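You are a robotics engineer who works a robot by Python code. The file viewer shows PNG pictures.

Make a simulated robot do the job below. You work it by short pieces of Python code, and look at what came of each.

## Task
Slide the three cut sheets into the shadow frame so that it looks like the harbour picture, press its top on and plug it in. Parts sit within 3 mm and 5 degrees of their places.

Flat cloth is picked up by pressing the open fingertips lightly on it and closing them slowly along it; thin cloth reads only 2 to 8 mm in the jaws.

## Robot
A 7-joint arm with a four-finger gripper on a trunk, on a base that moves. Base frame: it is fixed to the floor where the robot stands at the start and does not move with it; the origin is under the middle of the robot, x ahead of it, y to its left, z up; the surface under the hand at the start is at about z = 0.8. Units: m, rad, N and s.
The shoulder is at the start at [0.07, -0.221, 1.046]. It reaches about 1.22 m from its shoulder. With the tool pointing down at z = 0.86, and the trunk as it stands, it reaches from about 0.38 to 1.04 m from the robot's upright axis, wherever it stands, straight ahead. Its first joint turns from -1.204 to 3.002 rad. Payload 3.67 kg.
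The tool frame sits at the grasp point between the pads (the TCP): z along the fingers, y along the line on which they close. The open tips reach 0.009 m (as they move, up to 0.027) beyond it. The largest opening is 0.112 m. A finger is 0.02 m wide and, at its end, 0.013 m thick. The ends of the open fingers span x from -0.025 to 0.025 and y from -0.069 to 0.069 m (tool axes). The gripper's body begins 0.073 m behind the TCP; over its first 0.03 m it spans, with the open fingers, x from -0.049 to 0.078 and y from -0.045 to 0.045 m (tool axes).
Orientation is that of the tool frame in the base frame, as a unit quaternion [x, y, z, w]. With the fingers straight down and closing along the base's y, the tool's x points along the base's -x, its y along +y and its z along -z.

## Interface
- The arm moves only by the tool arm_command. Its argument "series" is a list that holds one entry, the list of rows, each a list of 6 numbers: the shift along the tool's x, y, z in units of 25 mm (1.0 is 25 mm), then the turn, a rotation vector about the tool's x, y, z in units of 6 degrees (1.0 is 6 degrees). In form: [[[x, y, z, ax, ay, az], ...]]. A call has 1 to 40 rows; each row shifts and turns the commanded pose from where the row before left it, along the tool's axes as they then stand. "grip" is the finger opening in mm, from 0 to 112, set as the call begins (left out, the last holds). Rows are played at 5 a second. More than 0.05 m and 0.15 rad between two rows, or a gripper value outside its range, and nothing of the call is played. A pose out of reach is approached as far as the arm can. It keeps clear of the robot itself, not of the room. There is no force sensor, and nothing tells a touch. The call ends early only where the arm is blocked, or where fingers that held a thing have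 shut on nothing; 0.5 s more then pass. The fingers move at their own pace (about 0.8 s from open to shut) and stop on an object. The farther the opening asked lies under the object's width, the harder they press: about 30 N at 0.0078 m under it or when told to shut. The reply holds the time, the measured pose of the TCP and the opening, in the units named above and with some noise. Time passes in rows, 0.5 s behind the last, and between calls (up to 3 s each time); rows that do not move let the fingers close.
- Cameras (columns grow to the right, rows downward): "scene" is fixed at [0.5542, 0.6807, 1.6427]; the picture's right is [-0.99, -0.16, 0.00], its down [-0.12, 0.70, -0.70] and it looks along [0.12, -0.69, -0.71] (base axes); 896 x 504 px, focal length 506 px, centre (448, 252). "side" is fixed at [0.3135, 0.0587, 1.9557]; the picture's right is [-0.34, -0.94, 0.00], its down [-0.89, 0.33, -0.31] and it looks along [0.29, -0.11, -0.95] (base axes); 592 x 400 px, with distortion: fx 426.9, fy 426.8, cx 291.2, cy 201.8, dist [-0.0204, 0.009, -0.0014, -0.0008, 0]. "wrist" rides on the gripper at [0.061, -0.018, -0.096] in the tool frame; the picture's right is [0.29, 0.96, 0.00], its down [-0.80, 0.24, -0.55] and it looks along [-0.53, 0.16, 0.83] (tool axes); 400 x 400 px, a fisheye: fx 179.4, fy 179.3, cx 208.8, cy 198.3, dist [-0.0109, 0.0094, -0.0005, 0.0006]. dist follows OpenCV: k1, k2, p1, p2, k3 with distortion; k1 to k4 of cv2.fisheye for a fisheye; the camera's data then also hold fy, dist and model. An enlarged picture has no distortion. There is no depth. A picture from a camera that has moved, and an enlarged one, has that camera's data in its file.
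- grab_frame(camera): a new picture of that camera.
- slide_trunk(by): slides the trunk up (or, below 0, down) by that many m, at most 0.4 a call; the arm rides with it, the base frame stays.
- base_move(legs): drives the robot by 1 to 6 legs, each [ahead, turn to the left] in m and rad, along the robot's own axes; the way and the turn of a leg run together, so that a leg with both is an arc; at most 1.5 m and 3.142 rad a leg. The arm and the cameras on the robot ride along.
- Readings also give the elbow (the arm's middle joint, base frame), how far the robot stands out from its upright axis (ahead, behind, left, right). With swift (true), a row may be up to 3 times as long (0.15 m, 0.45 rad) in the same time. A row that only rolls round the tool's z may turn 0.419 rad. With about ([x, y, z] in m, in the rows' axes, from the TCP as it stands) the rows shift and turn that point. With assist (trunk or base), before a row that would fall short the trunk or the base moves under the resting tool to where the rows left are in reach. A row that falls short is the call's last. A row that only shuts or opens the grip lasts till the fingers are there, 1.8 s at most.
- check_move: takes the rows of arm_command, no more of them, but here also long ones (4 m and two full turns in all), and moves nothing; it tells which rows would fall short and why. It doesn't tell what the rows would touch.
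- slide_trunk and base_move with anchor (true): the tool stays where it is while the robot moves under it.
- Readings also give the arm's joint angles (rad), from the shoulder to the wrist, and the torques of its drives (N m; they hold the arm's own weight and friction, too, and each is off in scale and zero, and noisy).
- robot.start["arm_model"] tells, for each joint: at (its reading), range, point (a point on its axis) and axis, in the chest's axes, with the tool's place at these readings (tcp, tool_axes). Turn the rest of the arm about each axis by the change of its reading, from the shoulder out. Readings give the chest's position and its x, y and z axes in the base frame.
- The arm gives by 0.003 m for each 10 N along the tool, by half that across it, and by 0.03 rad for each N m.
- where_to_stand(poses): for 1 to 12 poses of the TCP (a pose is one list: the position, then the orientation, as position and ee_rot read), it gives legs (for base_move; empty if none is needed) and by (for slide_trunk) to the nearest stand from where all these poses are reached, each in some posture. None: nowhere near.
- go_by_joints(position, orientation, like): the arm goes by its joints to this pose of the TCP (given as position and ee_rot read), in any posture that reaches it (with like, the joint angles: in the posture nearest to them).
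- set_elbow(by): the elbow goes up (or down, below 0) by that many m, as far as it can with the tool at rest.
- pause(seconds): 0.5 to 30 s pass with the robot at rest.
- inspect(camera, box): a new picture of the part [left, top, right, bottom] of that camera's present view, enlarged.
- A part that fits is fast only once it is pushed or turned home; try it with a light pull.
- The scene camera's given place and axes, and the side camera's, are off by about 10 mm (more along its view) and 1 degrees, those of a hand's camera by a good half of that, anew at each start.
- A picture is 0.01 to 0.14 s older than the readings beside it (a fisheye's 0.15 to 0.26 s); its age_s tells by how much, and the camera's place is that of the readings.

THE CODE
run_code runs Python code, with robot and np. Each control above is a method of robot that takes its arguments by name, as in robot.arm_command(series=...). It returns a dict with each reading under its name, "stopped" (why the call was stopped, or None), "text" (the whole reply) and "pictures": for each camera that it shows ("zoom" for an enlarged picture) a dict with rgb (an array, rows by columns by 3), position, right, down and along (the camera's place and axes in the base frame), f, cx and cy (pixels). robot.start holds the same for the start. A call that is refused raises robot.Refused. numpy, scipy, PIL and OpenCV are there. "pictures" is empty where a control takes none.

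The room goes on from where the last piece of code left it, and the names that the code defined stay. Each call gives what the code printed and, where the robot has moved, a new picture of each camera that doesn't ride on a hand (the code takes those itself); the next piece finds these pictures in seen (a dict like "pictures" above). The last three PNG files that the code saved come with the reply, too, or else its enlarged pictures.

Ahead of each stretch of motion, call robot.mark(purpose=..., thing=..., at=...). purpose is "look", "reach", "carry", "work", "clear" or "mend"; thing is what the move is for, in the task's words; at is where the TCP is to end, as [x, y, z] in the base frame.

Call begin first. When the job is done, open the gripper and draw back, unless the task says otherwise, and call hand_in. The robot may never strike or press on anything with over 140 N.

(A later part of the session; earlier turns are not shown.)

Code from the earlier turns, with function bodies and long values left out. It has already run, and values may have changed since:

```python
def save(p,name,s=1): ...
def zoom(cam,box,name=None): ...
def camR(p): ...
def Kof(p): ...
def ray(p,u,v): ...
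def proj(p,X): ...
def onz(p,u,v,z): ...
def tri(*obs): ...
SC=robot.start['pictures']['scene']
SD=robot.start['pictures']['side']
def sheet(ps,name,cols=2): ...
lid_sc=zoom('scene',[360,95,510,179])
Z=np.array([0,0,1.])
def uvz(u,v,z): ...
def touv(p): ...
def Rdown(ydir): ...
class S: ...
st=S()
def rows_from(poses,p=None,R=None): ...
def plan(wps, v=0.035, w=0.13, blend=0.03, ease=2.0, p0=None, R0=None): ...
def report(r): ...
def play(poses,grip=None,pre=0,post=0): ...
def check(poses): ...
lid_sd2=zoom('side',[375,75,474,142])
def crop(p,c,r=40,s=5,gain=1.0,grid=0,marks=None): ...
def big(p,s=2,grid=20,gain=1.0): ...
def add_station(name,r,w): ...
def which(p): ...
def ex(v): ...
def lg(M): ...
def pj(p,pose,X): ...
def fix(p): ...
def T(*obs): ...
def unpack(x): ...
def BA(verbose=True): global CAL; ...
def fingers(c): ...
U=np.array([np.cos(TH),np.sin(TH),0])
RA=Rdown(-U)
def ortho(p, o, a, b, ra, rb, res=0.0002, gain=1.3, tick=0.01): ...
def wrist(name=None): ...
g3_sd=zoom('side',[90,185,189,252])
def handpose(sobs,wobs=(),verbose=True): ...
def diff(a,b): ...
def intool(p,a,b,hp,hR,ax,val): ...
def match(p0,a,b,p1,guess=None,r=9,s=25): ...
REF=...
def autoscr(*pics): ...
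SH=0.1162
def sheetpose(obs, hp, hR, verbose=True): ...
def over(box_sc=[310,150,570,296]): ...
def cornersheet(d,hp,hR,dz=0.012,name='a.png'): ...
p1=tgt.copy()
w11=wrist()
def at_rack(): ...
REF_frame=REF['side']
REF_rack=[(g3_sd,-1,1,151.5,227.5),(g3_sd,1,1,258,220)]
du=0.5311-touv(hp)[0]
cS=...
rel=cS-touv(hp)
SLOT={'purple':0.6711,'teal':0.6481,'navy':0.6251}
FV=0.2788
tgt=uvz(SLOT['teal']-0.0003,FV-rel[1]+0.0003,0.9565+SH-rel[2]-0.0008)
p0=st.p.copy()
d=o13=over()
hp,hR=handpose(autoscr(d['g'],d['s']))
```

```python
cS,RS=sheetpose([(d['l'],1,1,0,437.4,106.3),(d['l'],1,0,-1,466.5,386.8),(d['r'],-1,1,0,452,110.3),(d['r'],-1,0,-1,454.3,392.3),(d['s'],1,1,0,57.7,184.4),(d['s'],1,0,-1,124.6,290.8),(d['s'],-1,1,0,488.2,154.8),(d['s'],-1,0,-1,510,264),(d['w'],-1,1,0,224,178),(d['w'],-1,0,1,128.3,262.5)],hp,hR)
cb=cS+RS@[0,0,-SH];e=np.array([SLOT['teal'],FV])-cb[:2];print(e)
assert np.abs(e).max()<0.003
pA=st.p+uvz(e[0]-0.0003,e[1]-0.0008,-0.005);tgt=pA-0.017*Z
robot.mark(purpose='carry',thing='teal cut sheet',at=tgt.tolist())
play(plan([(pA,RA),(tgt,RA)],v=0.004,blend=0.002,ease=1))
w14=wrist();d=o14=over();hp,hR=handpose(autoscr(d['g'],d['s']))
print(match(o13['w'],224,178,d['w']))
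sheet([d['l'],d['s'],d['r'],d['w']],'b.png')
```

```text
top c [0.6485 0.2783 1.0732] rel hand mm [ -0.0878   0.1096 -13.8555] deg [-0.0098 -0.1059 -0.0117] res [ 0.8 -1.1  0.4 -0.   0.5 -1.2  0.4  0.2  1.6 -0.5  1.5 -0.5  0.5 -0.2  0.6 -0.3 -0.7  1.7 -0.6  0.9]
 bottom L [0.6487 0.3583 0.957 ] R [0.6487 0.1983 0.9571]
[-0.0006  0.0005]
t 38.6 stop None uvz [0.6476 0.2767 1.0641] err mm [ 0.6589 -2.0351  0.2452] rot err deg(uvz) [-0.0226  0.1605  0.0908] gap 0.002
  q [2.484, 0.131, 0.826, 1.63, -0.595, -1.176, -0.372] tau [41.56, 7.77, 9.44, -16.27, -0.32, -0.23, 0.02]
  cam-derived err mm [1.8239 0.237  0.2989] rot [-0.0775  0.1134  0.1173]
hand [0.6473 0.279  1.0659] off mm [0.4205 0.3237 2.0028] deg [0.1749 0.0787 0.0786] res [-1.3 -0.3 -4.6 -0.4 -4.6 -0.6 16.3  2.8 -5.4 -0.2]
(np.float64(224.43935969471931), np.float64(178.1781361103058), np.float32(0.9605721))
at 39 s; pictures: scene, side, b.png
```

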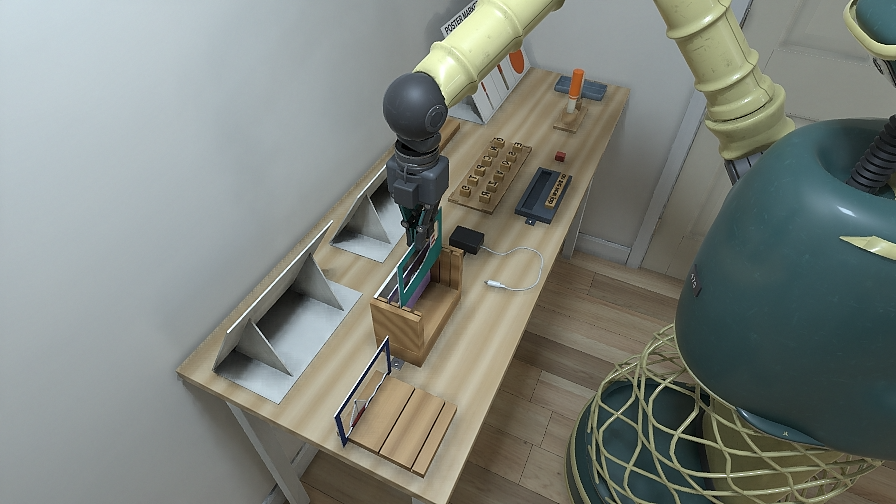

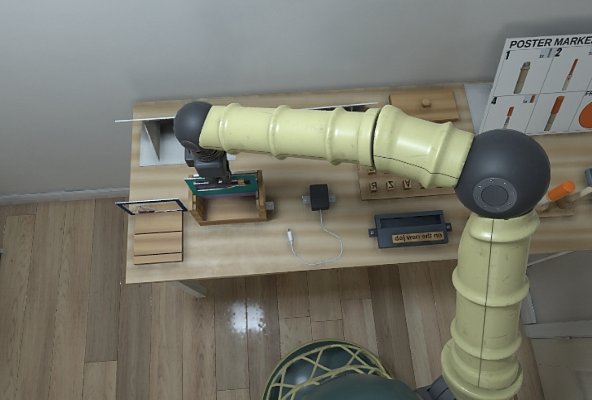

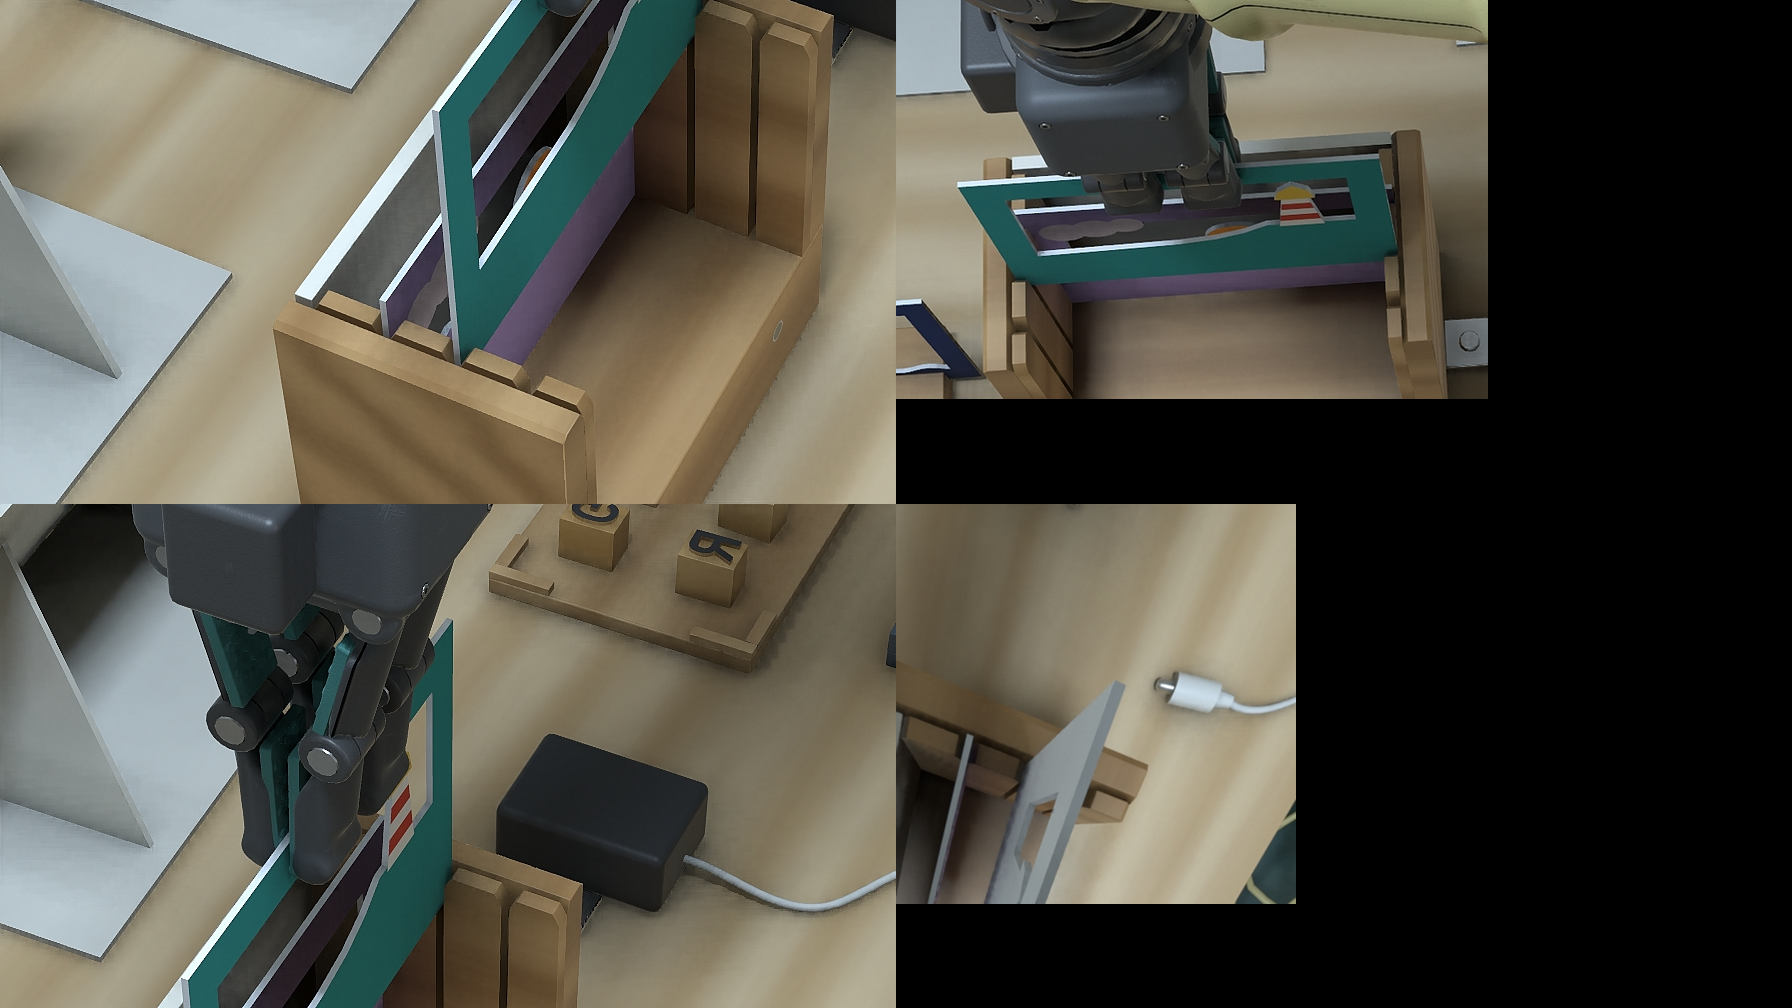

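```python
tgt=st.p.copy();tgt[2]=0.9725
robot.mark(purpose='carry',thing='teal cut sheet',at=tgt.tolist())
play(plan([(tgt+0.008*Z,RA),(tgt,RA,0.005)],v=0.009,blend=0.002,ease=1))
w15=wrist();d=o15=over()
sheet([d['l'],d['s'],d['r'],d['w']],'b.png')
```

```text
t 41.2 stop None uvz [0.6463 0.2762 0.9737] err mm [-0.6591 -2.5178  1.2   ] rot err deg(uvz) [-0.0916  0.069   0.0908] gap 0.002
  q [2.41, 0.103, 0.777, 1.698, -0.653, -1.033, -0.332] tau [42.35, 7.13, 9.76, -14.34, -0.41, -0.12, 0.03]
  cam-derived err mm [1.274  0.2819 1.2858] rot [-0.1403  0.1075  0.2053]
at 41 s; pictures: scene, side, b.png
```

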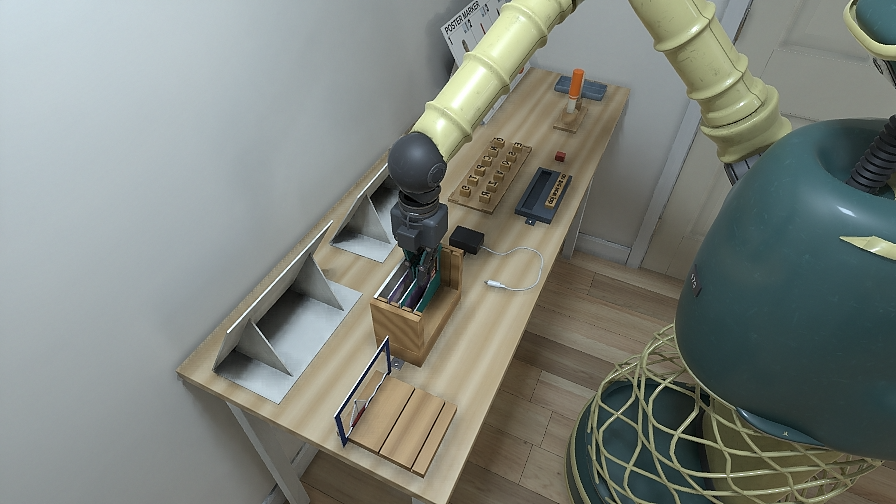

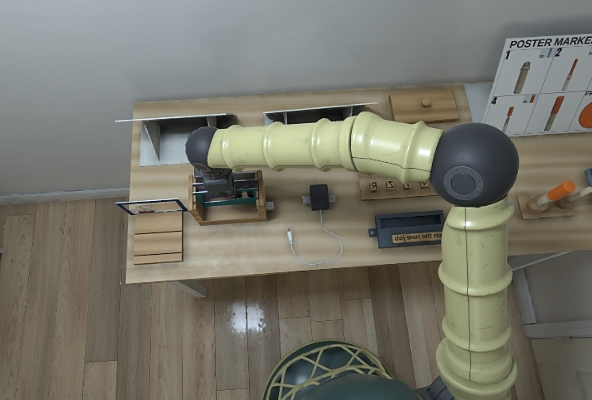

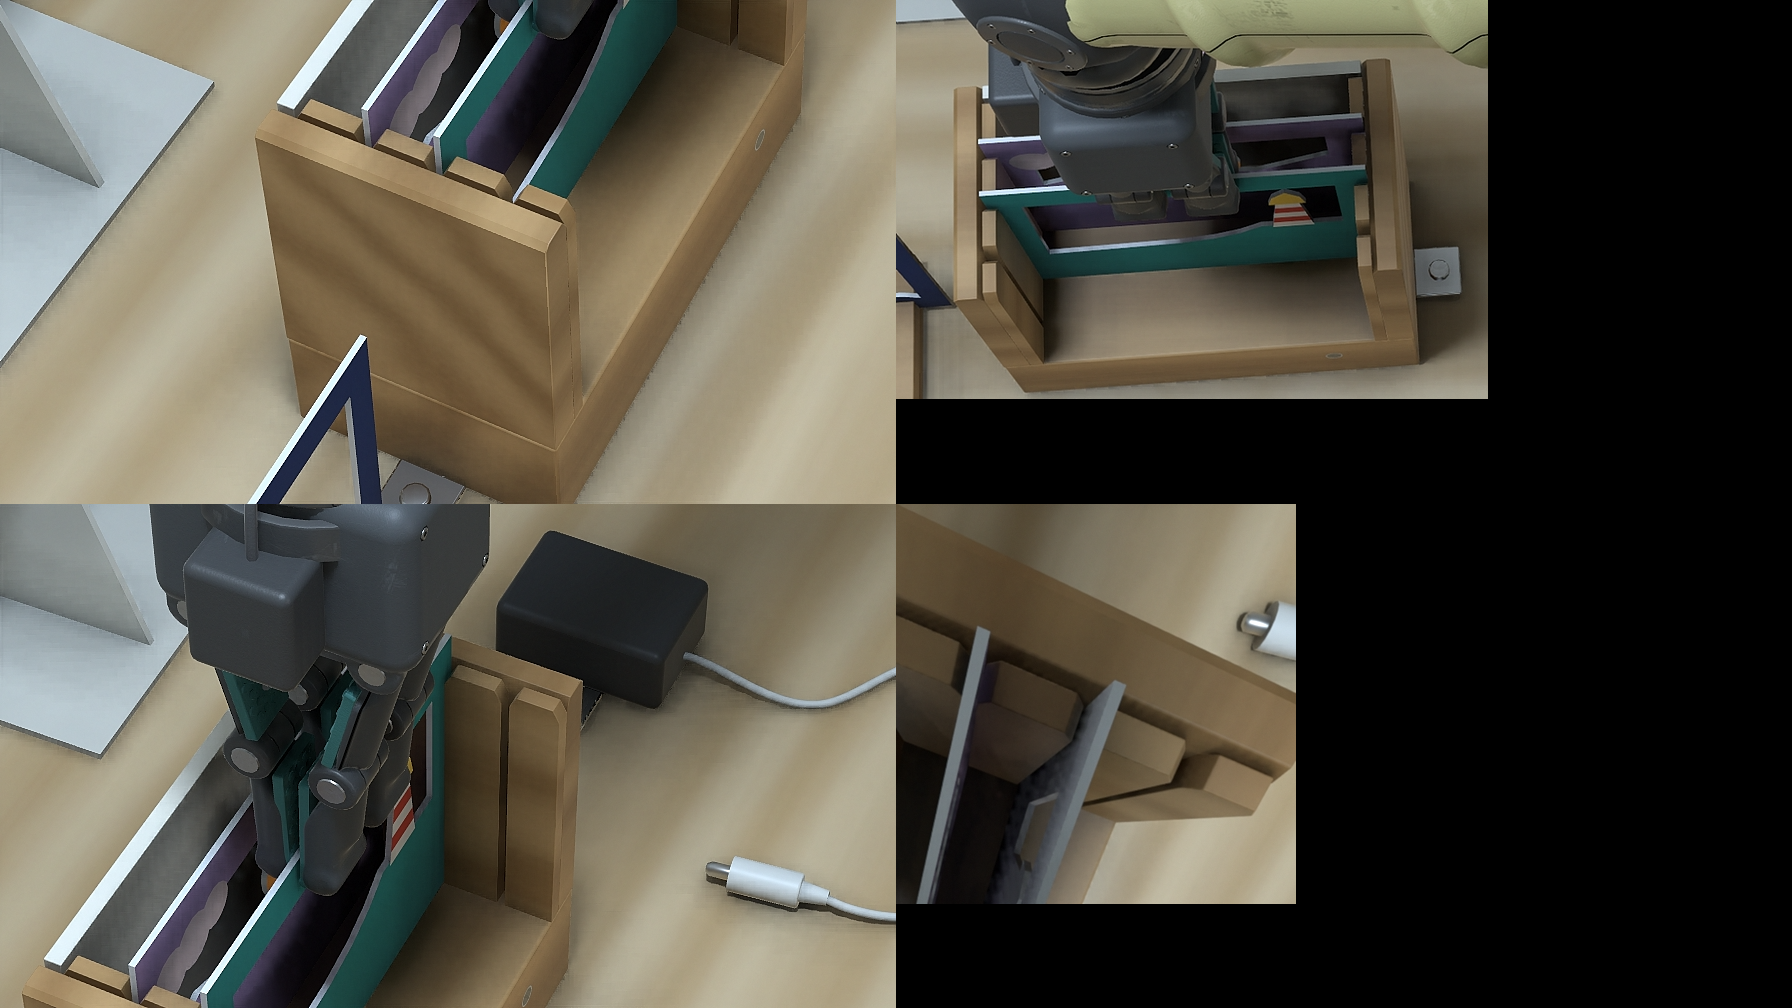

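```python
print('top L',T((d['l'],436,137),(d['s'],84,193)),'top R',T((d['r'],449,132),(d['s'],469,167)))
robot.mark(purpose='clear',thing='teal cut sheet',at=(st.p+0.04*Z).tolist())
play([],grip=13,post=1)
tgt=uvz(0.6488,0.4836,0.9358)
robot.mark(purpose='reach',thing='navy cut sheet',at=tgt.tolist())
p0=st.p.copy();p0[2]=1.02;p1=tgt.copy();p1[2]=1.005
play(plan([(p0,RA,0.02),(p1,RA),(tgt+0.025*Z,RA,0.025),(tgt,RA,0.011)],blend=0.028,ease=1.5))
w16=wrist();d=at_rack();REF['side']=REF_rack;hp,hR=handpose(autoscr(d['g'],d['s']));sheet([d['g'],d['s'],d['l'],w16],'a.png')
```

```text
top L (array([0.6478, 0.358 , 0.9588]), [0.0, 0.0]) top R (array([0.6475, 0.1981, 0.9586]), [0.0001, 0.0001])
t 42.0 stop None uvz [0.6462 0.2777 0.9723] err mm [-0.6888 -0.9657 -0.2   ] rot err deg(uvz) [-0.1831  0.1379  0.0908] gap 0.0127
  q [2.41, 0.103, 0.777, 1.7, -0.653, -1.031, -0.33] tau [43.4, 8.15, 10.26, -15.09, -0.23, -0.16, -0.09]
t 45.2 stop None uvz [0.649  0.4837 0.9359] err mm [0.1607 0.1125 0.1   ] rot err deg(uvz) [-0.1831  0.1379  0.0908] gap 0.0127
  q [2.206, -0.227, 0.838, 1.225, -0.588, -1.155, -0.318] tau [48.93, 16.72, 8.67, -15.47, -0.31, -0.03, -0.04]
  cam-derived err mm [1.3996 0.2189 1.4888] rot [-0.1593  0.1805  0.1911]
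hand [0.6502 0.4825 0.9348] off mm [ 1.3633 -1.1188 -0.9623] deg [-0.1848  0.089   0.2281] res [  3.9   1.9   2.3   1.3  -6.2 -11.9   3.4   1. ]
at 45 s; pictures: scene, side, a.png
```

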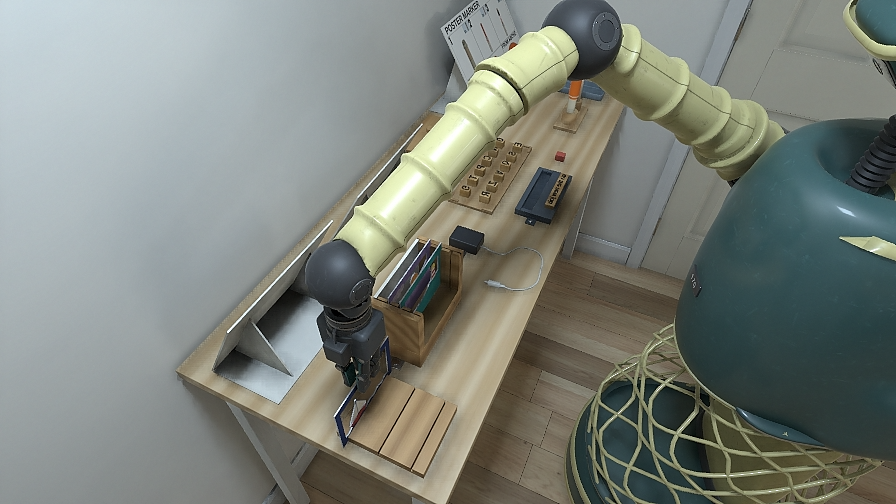

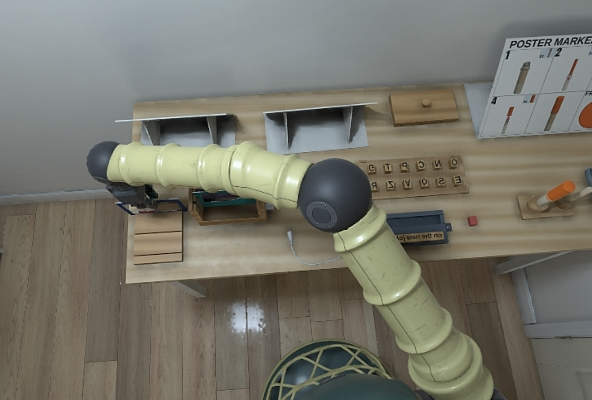

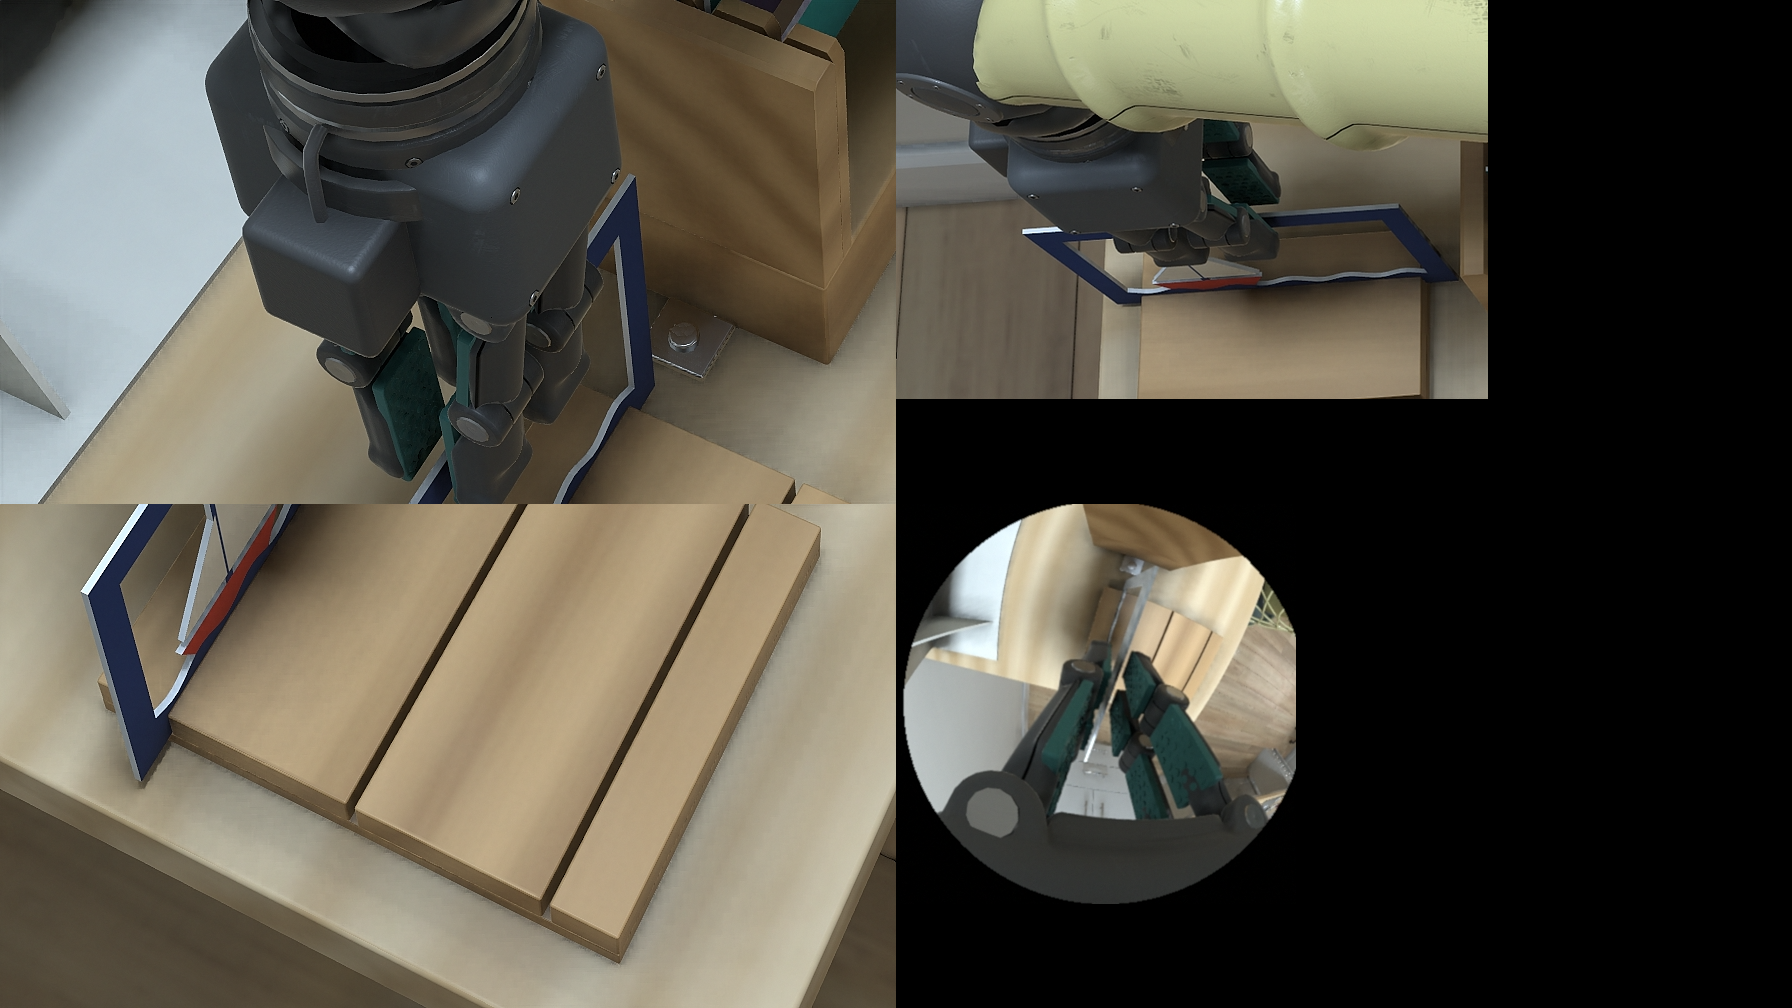

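```python
hp,hR=handpose([(d['g'],-1,1,515.5,197),(d['g'],-1,0,534.5,298.5),(d['g'],1,0,616,176),(d['g'],1,1,601.5,72),(d['s'],-1,1,137,197),(d['s'],1,1,241,189.5)])
du=0.6510-touv(hp)[0];dz=0.9352-hp[2];print(du,dz)
play([(st.p+du*U+dz*Z,RA)],grip=0,post=2)
tgt=st.p+0.021*Z-0.0004*U
robot.mark(purpose='carry',thing='navy cut sheet',at=tgt.tolist())
play(plan([(tgt,RA)],v=0.0035,ease=1))
w17=wrist();d0=d;d=at_rack();sheet([d['g'],d['s'],d['l'],d['w']],'a.png')
REF['scene']=[(d0['g'],-1,1,515.5,197),(d0['g'],-1,0,534.5,298.5),(d0['g'],1,0,616,176),(d0['g'],1,1,601.5,72)];REF['side']=[(d0['s'],-1,1,137,197),(d0['s'],1,1,241,189.5)]
hp,hR=handpose(autoscr(d['g'],d['s']))
```

```text
hand [0.6498 0.4832 0.936 ] off mm [ 1.0335 -0.448   0.2438] deg [-0.1581  0.161   0.1393] res [ 0.6 -0.7  0.3 -0.4 -0.2  0.2 -0.5  0.9  0.  -0.1 -0.7 -0.1]
0.0011664561187904043 -0.000843776043852551
t 45.9 stop None uvz [0.6491 0.4826 0.9356] err mm [-0.8942 -1.      0.6438] rot err deg(uvz) [-0.1831  0.1379  0.0908] gap 0.0023
  q [2.204, -0.227, 0.838, 1.223, -0.588, -1.157, -0.319] tau [48.59, 15.94, 9.0, -15.33, -0.34, 0.03, 0.06]
t 47.9 stop None uvz [0.6495 0.4832 0.956 ] err mm [-0.0556 -0.3537  0.0438] rot err deg(uvz) [-0.0226  0.1604  0.1822] gap 0.0023
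  q [2.224, -0.223, 0.846, 1.215, -0.576, -1.182, -0.326] tau [48.55, 16.31, 9.05, -16.28, -0.35, -0.01, 0.03]
  cam-derived err mm [ 1.0091  0.101  -0.0789] rot [-0.1643  0.1609  0.1916]
hand [0.6503 0.4833 0.9557] off mm [ 0.7136 -0.2805 -0.3046] deg [-0.0907  0.1737  0.1722] res [ 0.8 -0.9  0.3 -0.7 -0.3  0.1 -1.   1.2  0.3  0.4 -0.7  0.2]
at 48 s; pictures: scene, side, a.png
```

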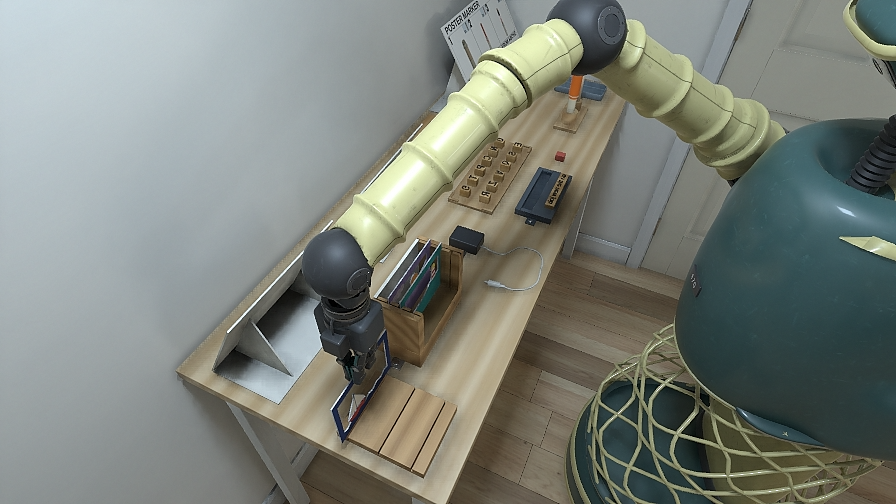

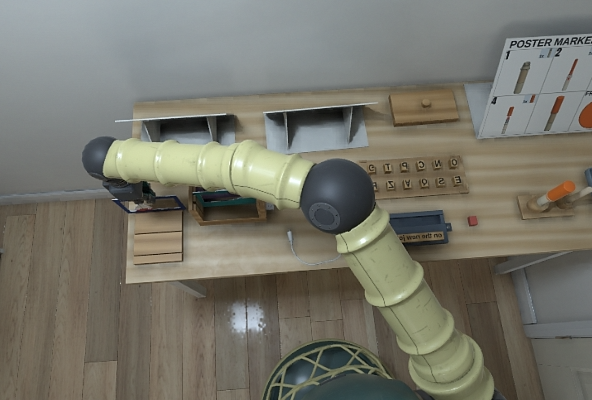

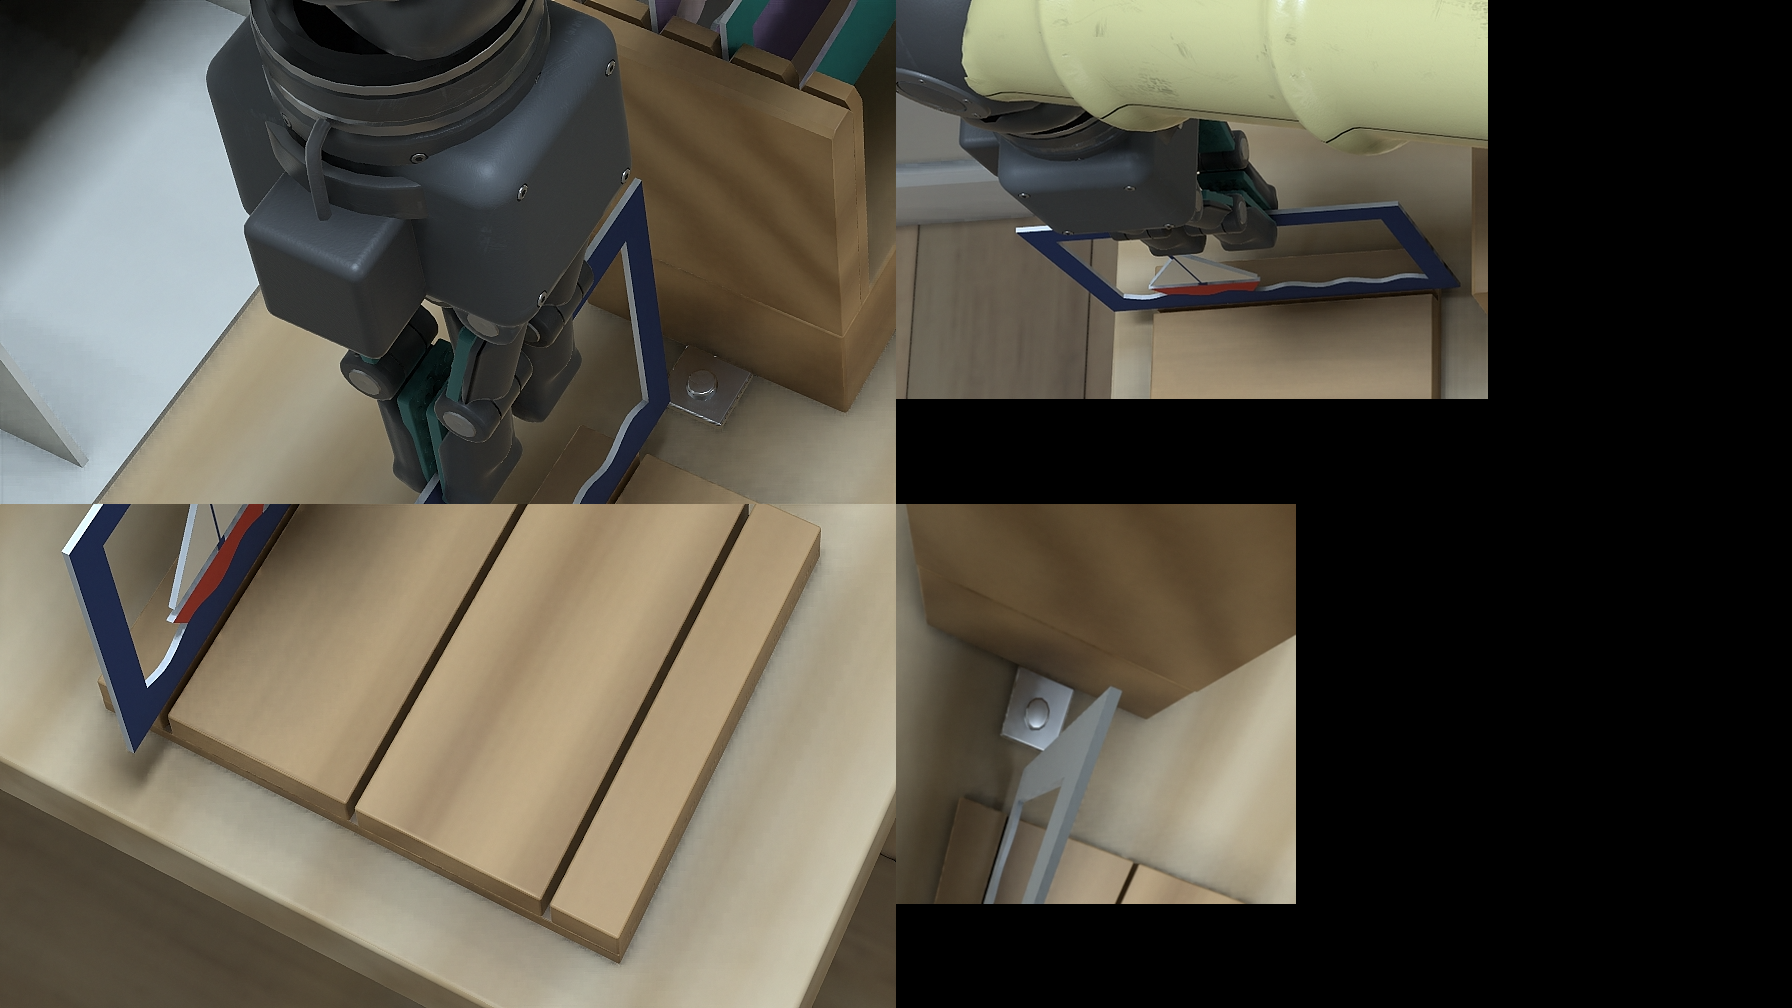

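```python
cS,RS=sheetpose([(d['l'],1,1,0,66,49),(d['l'],1,0,-1,135,249),(d['g'],-1,0,-1,669,400),(d['g'],-1,1,0,638,180),(d['s'],-1,1,0,501,204),(d['s'],1,1,0,121,231),(d['s'],-1,0,-1,564,286),(d['s'],1,0,-1,220,311),(d['w'],-1,1,0,219.5,185),(d['w'],-1,0,1,126,265)],hp,hR)
rel=cS-touv(hp)
tgt=uvz(SLOT['navy']-0.0006,FV-rel[1]+0.0001,0.9565+SH-rel[2]-0.0008)
robot.mark(purpose='carry',thing='navy cut sheet',at=tgt.tolist())
p0=st.p-0.02*U;p0[2]=tgt[2]+0.02
play(plan([(p0,RA),(tgt+0.02*Z,RA),(tgt,RA,0.015)],v=0.024,blend=0.035,ease=4))
w18=wrist();REF['side']=REF_frame;d=o18=over();hp,hR=handpose(autoscr(d['g'],d['s']));cornersheet(d,hp,hR,-rel[2])
```

```text
top c [0.6502 0.484  0.9403] rel hand mm [ -0.125    0.7019 -15.3215] deg [-0.067  -0.2572  0.1059] res [ 1.1 -0.7 -0.1 -1.1  0.6  0.3  0.6 -1.4  1.3 -0.8 -0.3 -0.5  1.2  0.2 -0.4  0.3 -0.7  1.8 -0.5  0.2]
 bottom L [0.6505 0.5639 0.824 ] R [0.6508 0.4039 0.8242]
t 52.6 stop None uvz [0.6236 0.2767 1.0871] err mm [-0.8513 -1.5256 -0.1215] rot err deg(uvz) [-0.1367  0.3898  0.1822] gap 0.0023
  q [2.517, 0.141, 0.859, 1.653, -0.586, -1.204, -0.346] tau [40.85, 7.58, 9.57, -16.84, -0.16, -0.11, 0.06]
  cam-derived err mm [ 0.3324 -0.6414  0.8415] rot [-0.1636  0.1133  0.1407]
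hand [0.6237 0.2767 1.0865] off mm [-0.7767 -1.4586 -0.7476] deg [-0.2672  0.4035  0.2537] res [  2.2   1.    2.7   1.5   1.9   3.1   1.4   1.9  -6.5 -16.    1.4   2.8]
at 53 s; pictures: scene, side, a.png
```

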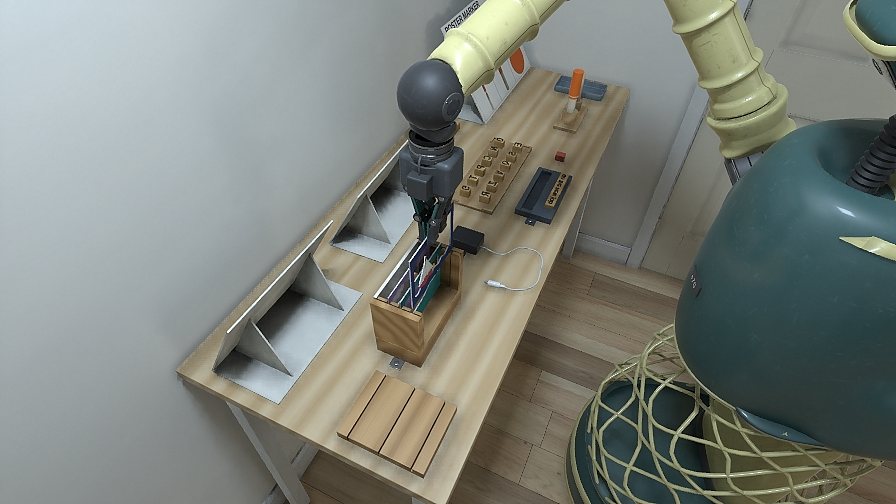

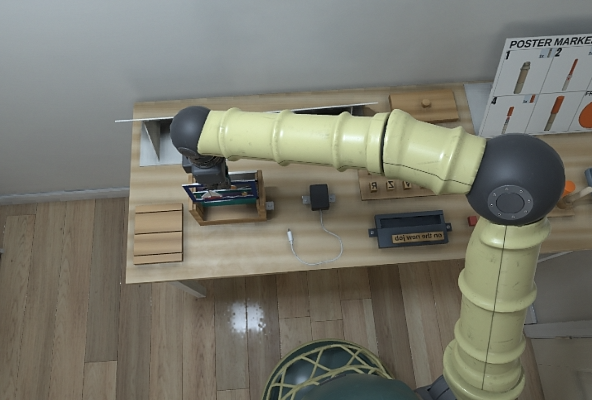

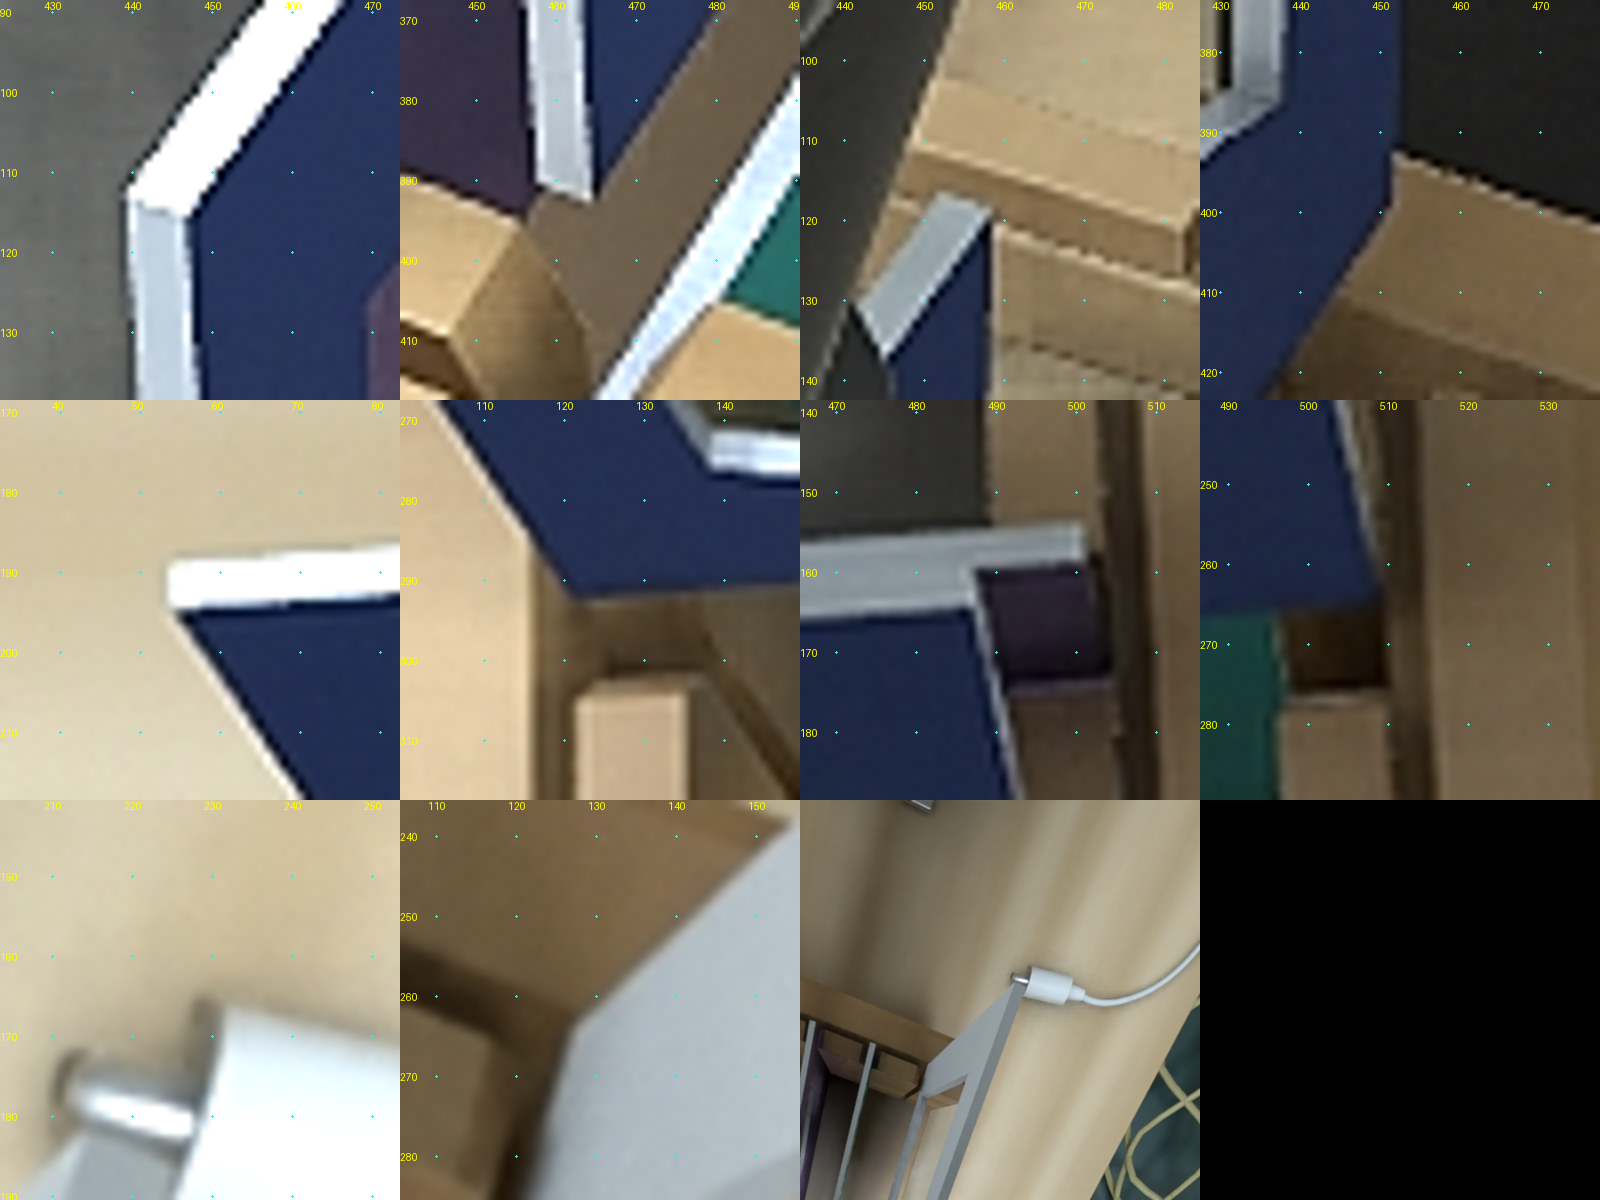

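```python
cS,RS=sheetpose([(d['l'],1,1,0,443,114.2),(d['l'],1,0,-1,464.5,393),(d['r'],-1,1,0,455.2,117.6),(d['r'],-1,0,-1,451.5,399),(d['s'],1,1,0,53.5,191.6),(d['s'],1,0,-1,121.2,292.5),(d['s'],-1,1,-1,487.5,164.2),(d['s'],-1,0,-1,509,264.8)],hp,hR)
cb=cS+RS@[0,0,-SH];e=np.array([SLOT['navy'],FV])-cb[:2];print(e)
assert np.abs(e).max()<0.003
pA=st.p+uvz(e[0]-0.0003,e[1]-0.0006,-0.005);tgt=pA-0.017*Z
robot.mark(purpose='carry',thing='navy cut sheet',at=tgt.tolist())
play(plan([(pA,RA),(tgt,RA)],v=0.004,blend=0.002,ease=1))
w19=wrist();d=o19=over()
sheet([d['l'],d['s'],d['r'],d['w']],'b.png')
```

```text
top c [0.6246 0.2781 1.0722] rel hand mm [  0.8869   1.4004 -14.2956] deg [-0.1175 -0.1025  0.0201] res [ 0.1 -0.2 -0.2  0.8  0.2 -0.8 -0.2  0.3  0.4 -0.   0.5 -0.1 -0.7  0.1 -0.1  0.1]
 bottom L [0.6248 0.3579 0.9558] R [0.6248 0.1979 0.9561]
[0.0003 0.0009]
t 54.4 stop None uvz [0.625  0.2783 1.0643] err mm [ 0.4693 -0.2011 -0.9215] rot err deg(uvz) [-0.1367  0.3898  0.1822] gap 0.0023
  q [2.503, 0.133, 0.845, 1.672, -0.595, -1.166, -0.339] tau [41.39, 7.63, 9.77, -16.71, -0.27, 0.02, -0.08]
  cam-derived err mm [0.3537 0.6805 0.5781] rot [-0.1279  0.1103  0.1141]
at 54 s; pictures: scene, side, b.png
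```

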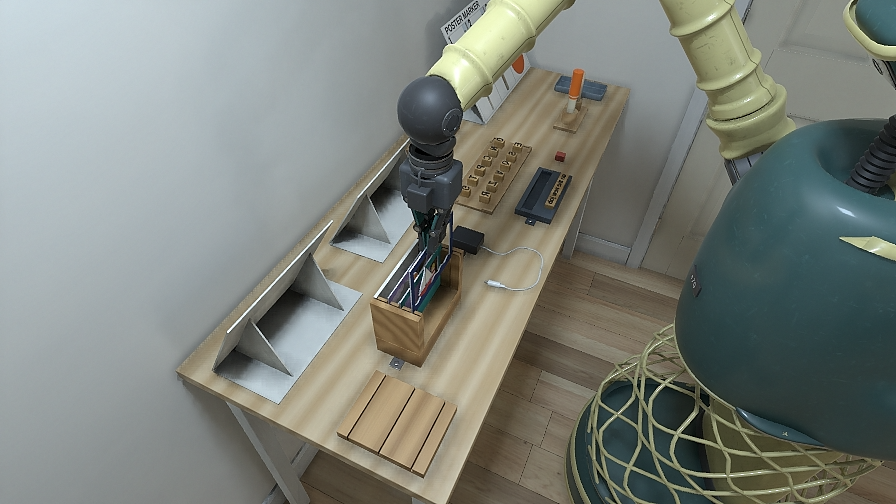

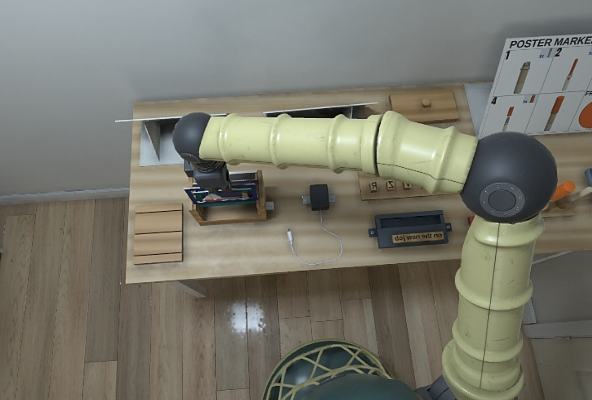

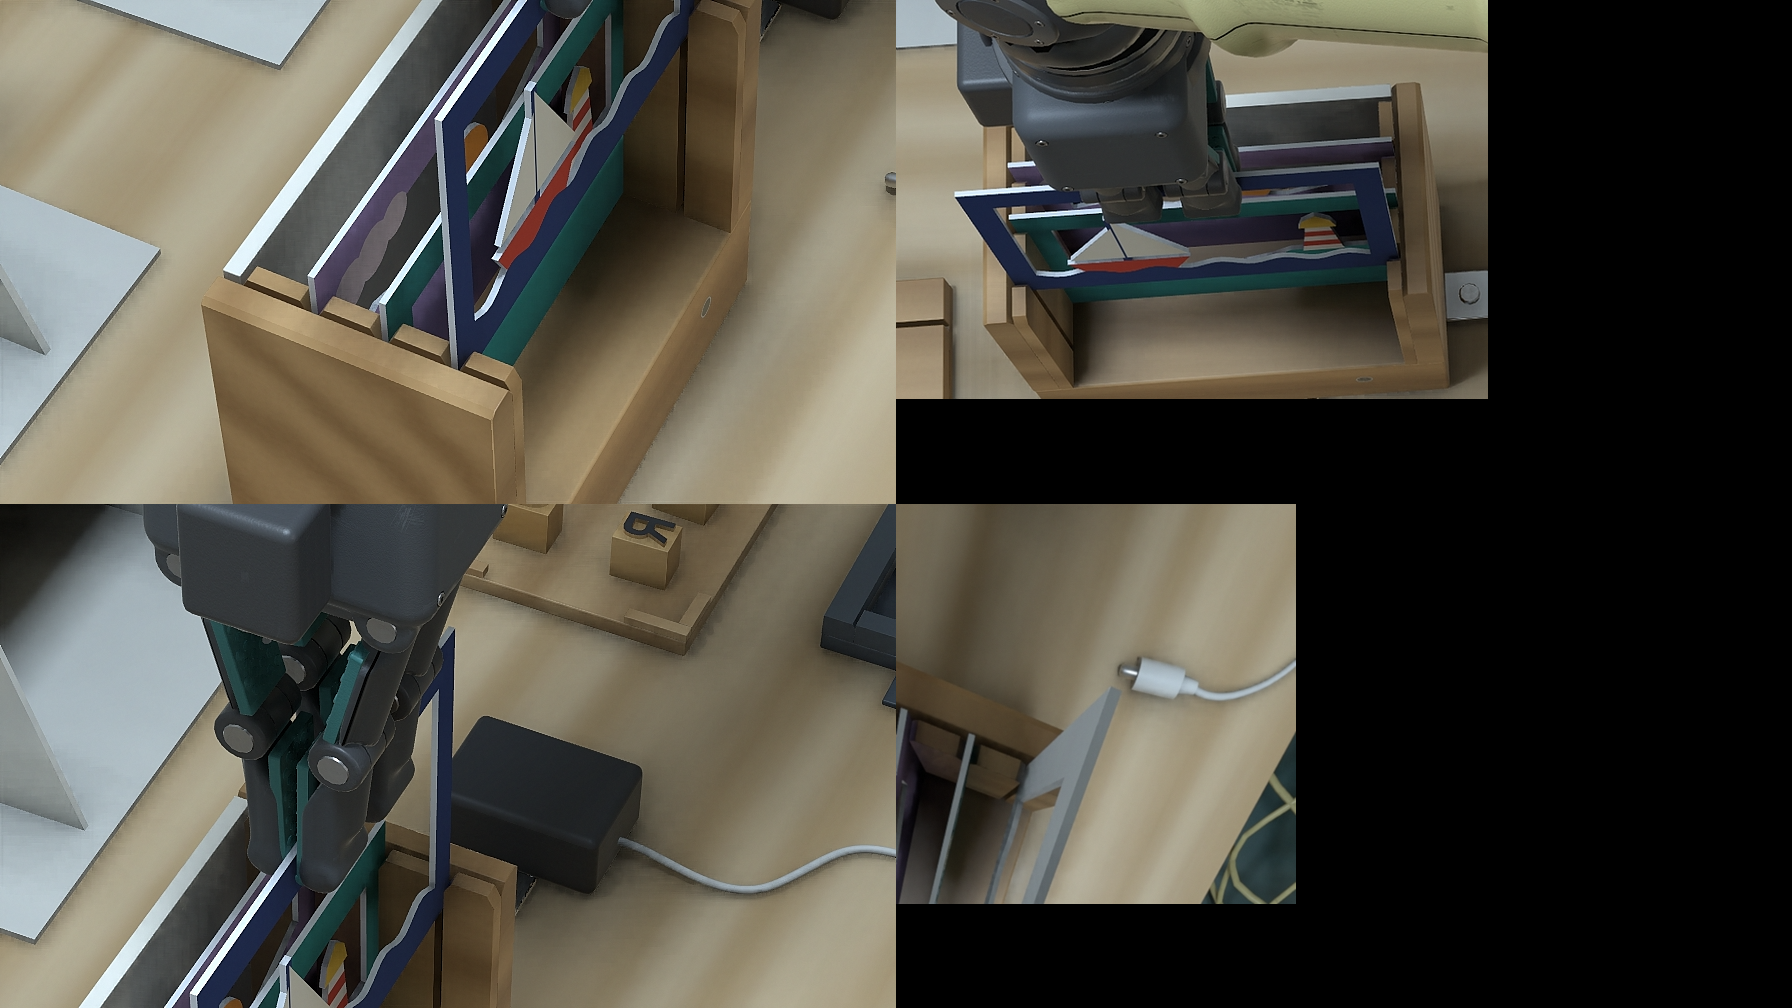

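```python
tgt=st.p.copy();tgt[2]=0.9740
robot.mark(purpose='carry',thing='navy cut sheet',at=tgt.tolist())
play(plan([(tgt+0.008*Z,RA),(tgt,RA,0.005)],v=0.009,blend=0.002,ease=1))
w20=wrist();d=o20=over()
sheet([d['l'],d['s'],d['r'],d['w']],'b.png')
print('lid NL',T((lid_sc,433,369),(lid_sd2,122,289)),'NR',T((lid_sc,598,162),(lid_sd2,500,258)),'FR',T((lid_sc,415,116),(lid_sd2,458,83)),'NLb',T((lid_sc,433,409),(lid_sd2,113,309)))
sheet([ortho(lid_sd2,[0,0,0.821],1,0,(-0.2,-0.42),(0.86,0.99),res=.00025),ortho(lid_sc,[0,0,0.821],1,0,(-0.2,-0.42),(0.86,0.99),res=.00025),ortho(lid_sd2,[0,0,0.8427],1,0,(-0.2,-0.42),(0.86,0.99),res=.00025),crop(lid_sc,(422,215),50,5)],'c.png')
```

```text
t 56.9 stop None uvz [0.6226 0.2769 0.9747] err mm [-1.8363 -1.5919  0.7   ] rot err deg(uvz) [-0.0452  0.3209  0.1822] gap 0.0023
  q [2.429, 0.106, 0.794, 1.745, -0.66, -1.019, -0.291] tau [39.81, 6.59, 9.17, -13.86, -0.32, -0.2, -0.02]
  cam-derived err mm [ 0.7209 -1.5974  1.4726] rot [-0.0919  0.2218  0.1262]
lid NL (array([ 0.8726, -0.2145,  0.8219]), [0.0, 0.0]) NR (array([ 0.8769, -0.4085,  0.8209]), [0.0003, 0.0003]) FR (array([ 0.9789, -0.4071,  0.8207]), [0.0003, 0.0003]) NLb (array([ 0.8736, -0.2156,  0.7986]), [0.0002, 0.0002])
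at 57 s; pictures: scene, side, b.png, c.png
```

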